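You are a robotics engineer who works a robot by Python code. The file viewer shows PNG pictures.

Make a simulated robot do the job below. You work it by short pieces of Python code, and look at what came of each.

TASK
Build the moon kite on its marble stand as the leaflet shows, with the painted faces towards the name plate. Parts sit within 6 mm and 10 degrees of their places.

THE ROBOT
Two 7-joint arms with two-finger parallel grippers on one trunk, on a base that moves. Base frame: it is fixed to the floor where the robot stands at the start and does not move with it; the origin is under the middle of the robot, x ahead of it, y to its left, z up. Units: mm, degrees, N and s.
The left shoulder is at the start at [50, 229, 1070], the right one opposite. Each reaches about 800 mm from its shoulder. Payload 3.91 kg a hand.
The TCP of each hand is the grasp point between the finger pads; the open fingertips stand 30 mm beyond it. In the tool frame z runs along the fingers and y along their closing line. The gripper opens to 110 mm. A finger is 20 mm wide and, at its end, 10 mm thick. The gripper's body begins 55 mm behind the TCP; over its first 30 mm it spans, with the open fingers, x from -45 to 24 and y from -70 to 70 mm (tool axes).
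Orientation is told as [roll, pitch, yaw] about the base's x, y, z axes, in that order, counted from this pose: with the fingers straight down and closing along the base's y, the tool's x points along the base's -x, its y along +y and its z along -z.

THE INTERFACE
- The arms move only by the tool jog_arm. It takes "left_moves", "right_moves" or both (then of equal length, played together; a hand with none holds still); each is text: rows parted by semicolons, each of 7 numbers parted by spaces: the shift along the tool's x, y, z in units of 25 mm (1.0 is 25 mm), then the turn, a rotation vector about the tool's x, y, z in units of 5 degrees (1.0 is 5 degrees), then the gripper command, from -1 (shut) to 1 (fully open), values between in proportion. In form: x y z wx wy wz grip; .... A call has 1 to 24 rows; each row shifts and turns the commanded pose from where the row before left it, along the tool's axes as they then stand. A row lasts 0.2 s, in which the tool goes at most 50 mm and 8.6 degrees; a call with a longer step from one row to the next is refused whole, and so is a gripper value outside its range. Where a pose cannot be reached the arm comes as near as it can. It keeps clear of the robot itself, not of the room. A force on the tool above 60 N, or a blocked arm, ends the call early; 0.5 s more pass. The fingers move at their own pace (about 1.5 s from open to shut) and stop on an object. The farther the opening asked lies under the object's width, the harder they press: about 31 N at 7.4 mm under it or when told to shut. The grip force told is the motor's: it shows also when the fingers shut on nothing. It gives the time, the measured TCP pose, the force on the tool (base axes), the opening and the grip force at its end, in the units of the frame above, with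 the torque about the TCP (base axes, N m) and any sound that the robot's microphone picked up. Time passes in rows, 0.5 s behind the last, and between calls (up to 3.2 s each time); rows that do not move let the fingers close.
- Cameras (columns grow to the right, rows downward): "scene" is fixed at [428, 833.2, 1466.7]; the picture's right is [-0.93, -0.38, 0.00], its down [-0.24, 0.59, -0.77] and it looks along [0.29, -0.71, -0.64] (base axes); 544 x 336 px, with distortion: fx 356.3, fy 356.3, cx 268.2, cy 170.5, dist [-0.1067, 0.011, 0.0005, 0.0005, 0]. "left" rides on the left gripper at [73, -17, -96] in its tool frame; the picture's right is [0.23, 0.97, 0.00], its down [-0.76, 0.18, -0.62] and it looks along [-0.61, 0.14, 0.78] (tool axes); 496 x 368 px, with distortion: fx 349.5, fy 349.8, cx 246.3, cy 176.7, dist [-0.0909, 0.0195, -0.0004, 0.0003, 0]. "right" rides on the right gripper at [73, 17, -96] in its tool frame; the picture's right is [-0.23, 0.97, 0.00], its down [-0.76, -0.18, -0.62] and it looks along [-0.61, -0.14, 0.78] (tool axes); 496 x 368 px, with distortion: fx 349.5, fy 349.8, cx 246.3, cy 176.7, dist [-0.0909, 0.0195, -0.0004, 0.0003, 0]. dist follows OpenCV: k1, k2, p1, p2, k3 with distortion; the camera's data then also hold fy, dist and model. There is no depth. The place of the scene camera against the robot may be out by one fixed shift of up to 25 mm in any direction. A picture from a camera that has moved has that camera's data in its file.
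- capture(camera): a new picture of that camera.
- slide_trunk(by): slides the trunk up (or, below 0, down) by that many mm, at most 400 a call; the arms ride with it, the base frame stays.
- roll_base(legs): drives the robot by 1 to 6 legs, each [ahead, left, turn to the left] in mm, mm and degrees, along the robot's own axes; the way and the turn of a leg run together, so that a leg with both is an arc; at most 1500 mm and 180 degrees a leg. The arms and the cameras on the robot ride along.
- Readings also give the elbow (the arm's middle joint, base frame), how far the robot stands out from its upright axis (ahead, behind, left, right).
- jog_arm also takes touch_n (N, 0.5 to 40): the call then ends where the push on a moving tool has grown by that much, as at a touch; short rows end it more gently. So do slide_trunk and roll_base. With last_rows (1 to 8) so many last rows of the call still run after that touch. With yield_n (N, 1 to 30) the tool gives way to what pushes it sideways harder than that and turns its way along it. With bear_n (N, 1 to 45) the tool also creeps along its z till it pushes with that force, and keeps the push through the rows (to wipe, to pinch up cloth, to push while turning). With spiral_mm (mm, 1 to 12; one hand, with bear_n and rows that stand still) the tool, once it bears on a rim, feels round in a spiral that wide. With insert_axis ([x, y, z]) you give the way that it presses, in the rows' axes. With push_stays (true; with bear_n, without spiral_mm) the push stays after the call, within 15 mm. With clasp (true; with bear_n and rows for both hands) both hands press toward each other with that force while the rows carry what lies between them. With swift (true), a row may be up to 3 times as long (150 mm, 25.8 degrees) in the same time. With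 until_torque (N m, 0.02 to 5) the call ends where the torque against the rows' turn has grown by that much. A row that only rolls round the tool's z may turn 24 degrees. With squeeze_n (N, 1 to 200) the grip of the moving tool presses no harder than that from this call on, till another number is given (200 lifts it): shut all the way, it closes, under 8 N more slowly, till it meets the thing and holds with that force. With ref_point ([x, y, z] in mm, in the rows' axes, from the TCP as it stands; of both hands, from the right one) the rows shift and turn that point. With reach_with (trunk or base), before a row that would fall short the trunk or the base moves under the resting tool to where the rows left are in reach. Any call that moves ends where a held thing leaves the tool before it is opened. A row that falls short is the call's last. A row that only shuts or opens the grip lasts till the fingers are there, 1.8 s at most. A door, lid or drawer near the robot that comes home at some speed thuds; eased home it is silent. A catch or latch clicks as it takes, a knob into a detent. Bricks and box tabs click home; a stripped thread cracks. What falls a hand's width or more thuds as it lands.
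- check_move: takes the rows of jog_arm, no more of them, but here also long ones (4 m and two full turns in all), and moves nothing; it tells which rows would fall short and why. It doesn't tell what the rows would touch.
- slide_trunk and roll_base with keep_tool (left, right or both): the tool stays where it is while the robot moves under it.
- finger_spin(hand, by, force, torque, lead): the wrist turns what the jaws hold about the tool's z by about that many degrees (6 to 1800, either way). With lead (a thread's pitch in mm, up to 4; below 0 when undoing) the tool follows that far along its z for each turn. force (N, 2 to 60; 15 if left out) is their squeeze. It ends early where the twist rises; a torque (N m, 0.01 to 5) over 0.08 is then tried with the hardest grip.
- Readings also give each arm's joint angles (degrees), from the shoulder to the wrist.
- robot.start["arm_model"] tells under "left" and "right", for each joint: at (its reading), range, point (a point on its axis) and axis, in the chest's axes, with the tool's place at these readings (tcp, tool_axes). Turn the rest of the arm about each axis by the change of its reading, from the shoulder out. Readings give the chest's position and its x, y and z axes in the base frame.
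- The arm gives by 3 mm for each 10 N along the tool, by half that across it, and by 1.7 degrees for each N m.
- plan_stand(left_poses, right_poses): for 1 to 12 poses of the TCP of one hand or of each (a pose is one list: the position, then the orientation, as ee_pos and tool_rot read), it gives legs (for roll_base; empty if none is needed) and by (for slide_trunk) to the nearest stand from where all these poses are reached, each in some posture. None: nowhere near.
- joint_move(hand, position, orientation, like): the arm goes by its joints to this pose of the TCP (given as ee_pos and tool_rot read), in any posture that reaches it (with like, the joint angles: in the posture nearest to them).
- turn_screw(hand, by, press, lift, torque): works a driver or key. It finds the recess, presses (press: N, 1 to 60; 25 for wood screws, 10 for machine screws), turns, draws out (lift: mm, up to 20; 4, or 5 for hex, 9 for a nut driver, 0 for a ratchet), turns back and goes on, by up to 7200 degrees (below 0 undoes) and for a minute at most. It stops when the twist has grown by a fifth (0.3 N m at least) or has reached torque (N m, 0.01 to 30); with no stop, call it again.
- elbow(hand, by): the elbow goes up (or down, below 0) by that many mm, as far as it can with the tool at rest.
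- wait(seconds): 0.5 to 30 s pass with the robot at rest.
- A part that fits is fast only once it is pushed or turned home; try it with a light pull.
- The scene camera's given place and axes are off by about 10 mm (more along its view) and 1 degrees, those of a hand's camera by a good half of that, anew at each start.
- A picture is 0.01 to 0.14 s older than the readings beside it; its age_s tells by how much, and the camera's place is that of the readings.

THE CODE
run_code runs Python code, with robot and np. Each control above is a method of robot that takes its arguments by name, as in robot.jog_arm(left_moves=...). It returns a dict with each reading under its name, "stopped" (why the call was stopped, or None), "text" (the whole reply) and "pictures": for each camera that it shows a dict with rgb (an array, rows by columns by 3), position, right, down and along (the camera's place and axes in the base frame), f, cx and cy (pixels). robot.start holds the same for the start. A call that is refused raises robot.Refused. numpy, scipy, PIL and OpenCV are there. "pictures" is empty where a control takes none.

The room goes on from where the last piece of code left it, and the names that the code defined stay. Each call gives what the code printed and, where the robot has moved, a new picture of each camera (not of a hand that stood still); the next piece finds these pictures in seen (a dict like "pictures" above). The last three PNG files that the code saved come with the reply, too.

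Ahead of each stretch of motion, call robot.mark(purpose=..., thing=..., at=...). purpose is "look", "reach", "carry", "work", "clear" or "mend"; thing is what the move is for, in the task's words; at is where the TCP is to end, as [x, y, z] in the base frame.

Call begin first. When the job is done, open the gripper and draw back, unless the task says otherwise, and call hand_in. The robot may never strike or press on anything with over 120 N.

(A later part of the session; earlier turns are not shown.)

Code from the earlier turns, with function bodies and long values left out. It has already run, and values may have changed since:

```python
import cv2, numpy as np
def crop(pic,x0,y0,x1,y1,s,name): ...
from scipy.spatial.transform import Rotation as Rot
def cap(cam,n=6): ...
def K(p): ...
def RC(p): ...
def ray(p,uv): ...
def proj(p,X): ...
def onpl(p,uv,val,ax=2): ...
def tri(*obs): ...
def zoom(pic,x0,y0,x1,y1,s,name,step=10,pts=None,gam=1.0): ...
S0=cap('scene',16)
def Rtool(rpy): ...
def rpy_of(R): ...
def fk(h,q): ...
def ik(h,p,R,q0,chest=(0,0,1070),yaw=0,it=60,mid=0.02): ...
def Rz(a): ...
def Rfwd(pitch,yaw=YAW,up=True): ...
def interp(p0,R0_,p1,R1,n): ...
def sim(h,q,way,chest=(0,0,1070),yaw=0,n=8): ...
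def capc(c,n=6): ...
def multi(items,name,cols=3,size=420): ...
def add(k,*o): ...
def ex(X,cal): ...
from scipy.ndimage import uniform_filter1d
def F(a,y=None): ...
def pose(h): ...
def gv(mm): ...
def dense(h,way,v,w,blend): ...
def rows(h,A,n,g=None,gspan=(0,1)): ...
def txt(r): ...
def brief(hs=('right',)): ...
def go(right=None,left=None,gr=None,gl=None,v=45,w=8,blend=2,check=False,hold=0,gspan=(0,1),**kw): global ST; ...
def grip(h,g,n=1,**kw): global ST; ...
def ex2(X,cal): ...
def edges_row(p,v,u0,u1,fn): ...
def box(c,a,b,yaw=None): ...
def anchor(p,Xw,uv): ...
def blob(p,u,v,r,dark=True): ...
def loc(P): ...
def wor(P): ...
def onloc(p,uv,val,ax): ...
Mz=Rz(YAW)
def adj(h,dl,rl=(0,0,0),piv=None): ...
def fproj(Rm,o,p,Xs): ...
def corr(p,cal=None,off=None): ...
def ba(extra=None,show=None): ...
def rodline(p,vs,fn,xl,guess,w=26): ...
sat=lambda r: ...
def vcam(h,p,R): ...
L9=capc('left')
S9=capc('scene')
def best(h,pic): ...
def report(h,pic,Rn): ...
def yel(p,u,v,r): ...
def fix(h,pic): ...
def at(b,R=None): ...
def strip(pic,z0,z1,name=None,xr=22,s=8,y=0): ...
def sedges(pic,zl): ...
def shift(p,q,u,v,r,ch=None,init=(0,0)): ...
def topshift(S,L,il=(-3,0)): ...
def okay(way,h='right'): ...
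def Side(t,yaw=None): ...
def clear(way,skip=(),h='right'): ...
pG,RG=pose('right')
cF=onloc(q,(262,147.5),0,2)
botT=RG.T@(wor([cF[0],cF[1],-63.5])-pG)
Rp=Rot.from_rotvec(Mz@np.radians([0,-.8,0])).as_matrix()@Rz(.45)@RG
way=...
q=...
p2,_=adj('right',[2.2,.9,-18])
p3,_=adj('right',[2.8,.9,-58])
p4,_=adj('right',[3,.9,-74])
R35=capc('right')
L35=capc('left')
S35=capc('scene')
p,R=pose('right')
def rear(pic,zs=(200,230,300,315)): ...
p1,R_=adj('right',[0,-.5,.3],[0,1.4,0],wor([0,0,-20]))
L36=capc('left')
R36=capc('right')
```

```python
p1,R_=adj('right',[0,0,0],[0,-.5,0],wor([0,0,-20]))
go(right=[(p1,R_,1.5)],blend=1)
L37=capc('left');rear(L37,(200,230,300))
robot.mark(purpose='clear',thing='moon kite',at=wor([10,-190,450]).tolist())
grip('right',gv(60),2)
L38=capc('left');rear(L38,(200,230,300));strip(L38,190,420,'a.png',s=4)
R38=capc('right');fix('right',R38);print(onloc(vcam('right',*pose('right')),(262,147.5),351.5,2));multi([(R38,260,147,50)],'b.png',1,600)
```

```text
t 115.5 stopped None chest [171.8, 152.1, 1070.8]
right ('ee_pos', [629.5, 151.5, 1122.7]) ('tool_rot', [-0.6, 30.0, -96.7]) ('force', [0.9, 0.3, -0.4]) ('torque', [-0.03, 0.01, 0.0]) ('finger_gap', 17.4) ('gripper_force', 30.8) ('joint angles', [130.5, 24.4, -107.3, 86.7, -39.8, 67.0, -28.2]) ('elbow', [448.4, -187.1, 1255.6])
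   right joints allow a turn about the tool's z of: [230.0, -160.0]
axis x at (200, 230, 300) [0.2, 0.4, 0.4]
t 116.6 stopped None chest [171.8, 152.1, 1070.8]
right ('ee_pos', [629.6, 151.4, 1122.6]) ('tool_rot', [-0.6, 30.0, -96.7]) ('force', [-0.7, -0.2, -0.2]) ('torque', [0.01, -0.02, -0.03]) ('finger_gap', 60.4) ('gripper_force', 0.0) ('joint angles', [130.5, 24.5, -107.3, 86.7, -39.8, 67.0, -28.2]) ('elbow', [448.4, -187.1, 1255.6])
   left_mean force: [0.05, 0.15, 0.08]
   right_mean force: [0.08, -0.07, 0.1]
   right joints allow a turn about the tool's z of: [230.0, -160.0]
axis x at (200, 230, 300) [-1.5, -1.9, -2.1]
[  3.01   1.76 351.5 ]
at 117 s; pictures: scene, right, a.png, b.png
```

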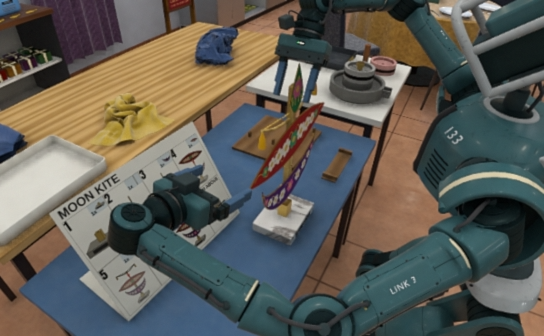

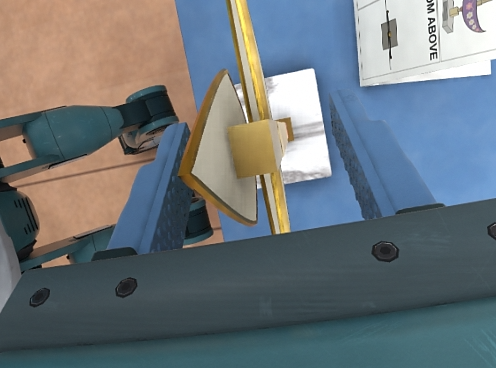

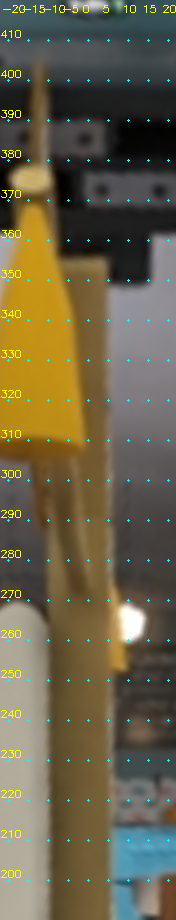

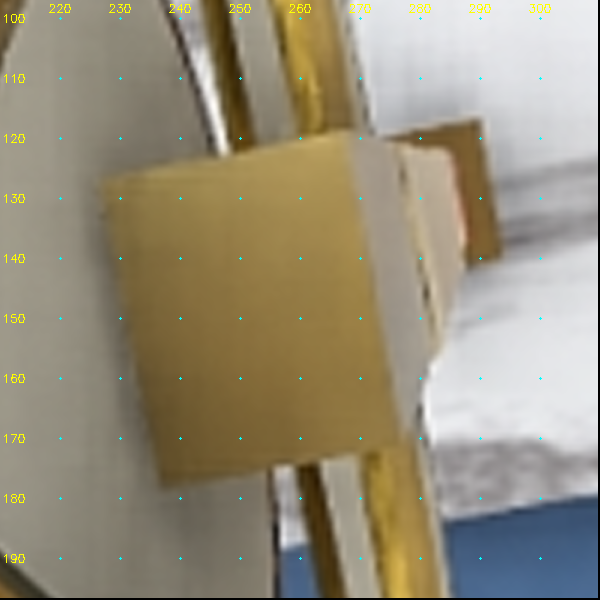

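```python
S38=capc('scene',10)
p,R=pose('right');pl,Rl=pose('left')
way=[(p-R[:,2]*85,R,25),(wor([0,-270,455]),R)]
wl=[(pl+Mz@[-90,60,0],Rl,20)]
if okay(way) and okay(wl,'left'):
    go(right=way,left=wl,gr=1,gspan=(.4,1),hold=2)
    S39=capc('scene',12);L39=capc('left')
    print('wing shift px',shift(S38,S39,285,152,12),'stand',shift(S9,S39,275,232,18),'board',shift(S9,S39,238,146,9))
    rear(L39,(230,300,330))
    multi([(S39,290,155,100),(L39,250,130,130)],'a.png',2,750)
```

```text
11 every row is in reach
8 every row is in reach
t 119.3 stopped None chest [171.8, 152.1, 1070.8]
right ('ee_pos', [599.6, -112.3, 1229.4]) ('tool_rot', [-0.3, 30.3, -96.3]) ('force', [-1.3, 0.5, -0.1]) ('torque', [0.02, 0.01, 0.01]) ('finger_gap', 109.8) ('gripper_force', 0.1) ('joint angles', [140.5, 51.3, -105.0, 75.5, -39.1, 102.7, -46.5]) ('elbow', [359.8, -306.2, 1227.7])
left ('ee_pos', [605.4, 489.1, 1025.6]) ('tool_rot', [0.8, -75.1, -102.9]) ('force', [-0.9, 0.2, 0.2]) ('torque', [0.0, 0.0, 0.03]) ('finger_gap', 110.0) ('gripper_force', 0.1) ('joint angles', [56.4, 64.3, -39.1, 74.4, 148.6, -104.0, -78.3]) ('elbow', [351.9, 656.1, 1005.2])
   left_mean force: [-0.25, -0.44, 0.05]
   right_mean force: [-0.16, 0.18, 0.27]
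   left joints allow a turn about the tool's z of: [100.0, -260.0]
   right joints allow a turn about the tool's z of: [230.0, -130.0]
Traceback (most recent call last):
  File "code51", line 9, in <module>
    print('wing shift px',shift(S38,S39,285,152,12),'stand',shift(S9,S39,275,232,18),'board',shift(S9,S39,238,146,9))
                                                                                             ~~~~~^^^^^^^^^^^^^^^^^^
  File "code33", line 5, in shift
    return cv2.findTransformECC(a,f(q),W,cv2.MOTION_TRANSLATION,(3,200,1e-6),None,3)[1][:,2]-[u-r,v-r]
           ~~~~~~~~~~~~~~~~~~~~^^^^^^^^^^^^^^^^^^^^^^^^^^^^^^^^^^^^^^^^^^^^^^^^^^^^^
cv2.error: OpenCV(4.12.0) /io/opencv/modules/video/src/ecc.cpp:589: error: (-7:Iterations do not converge) The algorithm stopped before its convergence. The correlation is going to be minimized. Images may be uncorrelated or non-overlapped in function 'findTransformECC'
at 119 s; pictures: scene, right, left
```

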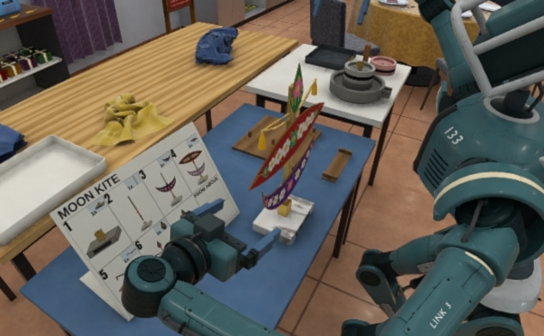

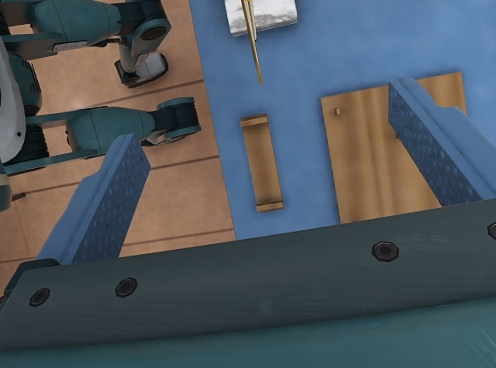

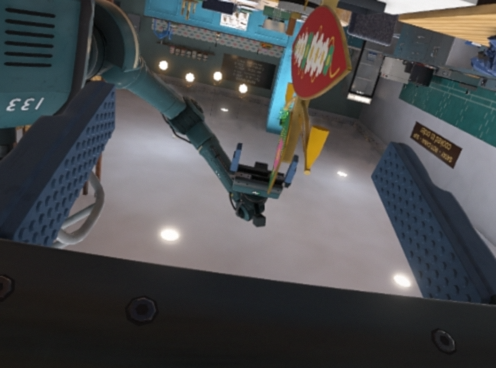

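```python
print('wing shift px',shift(S38,S39,285,152,12),'stand',shift(S9,S39,303,203,12),'rest',shift(S9,S39,338,168,14))
print('leaf tip',onloc(corr(L39),(270.5,192),1,1))
multi([(S39,290,155,100),(S0,290,155,100)],'a.png',2,750)
```

```text
wing shift px [ 0.01 -0.04] stand [ 0.06 -0.1 ] rest [0.13 0.04]
leaf tip [ -8.22   1.   401.28]
at 119 s; pictures: a.png
```

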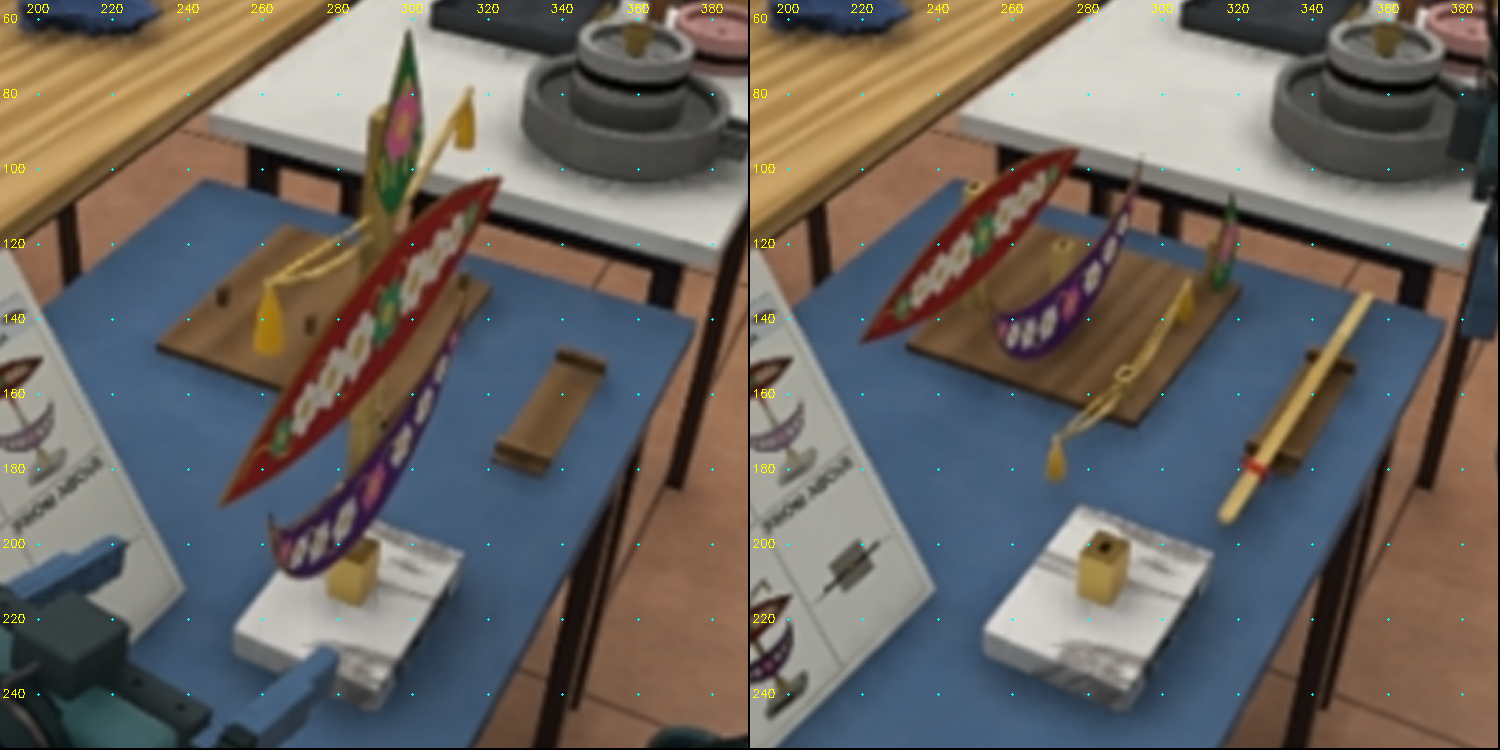

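Request:
hand_in()

```text
Handed in.
```

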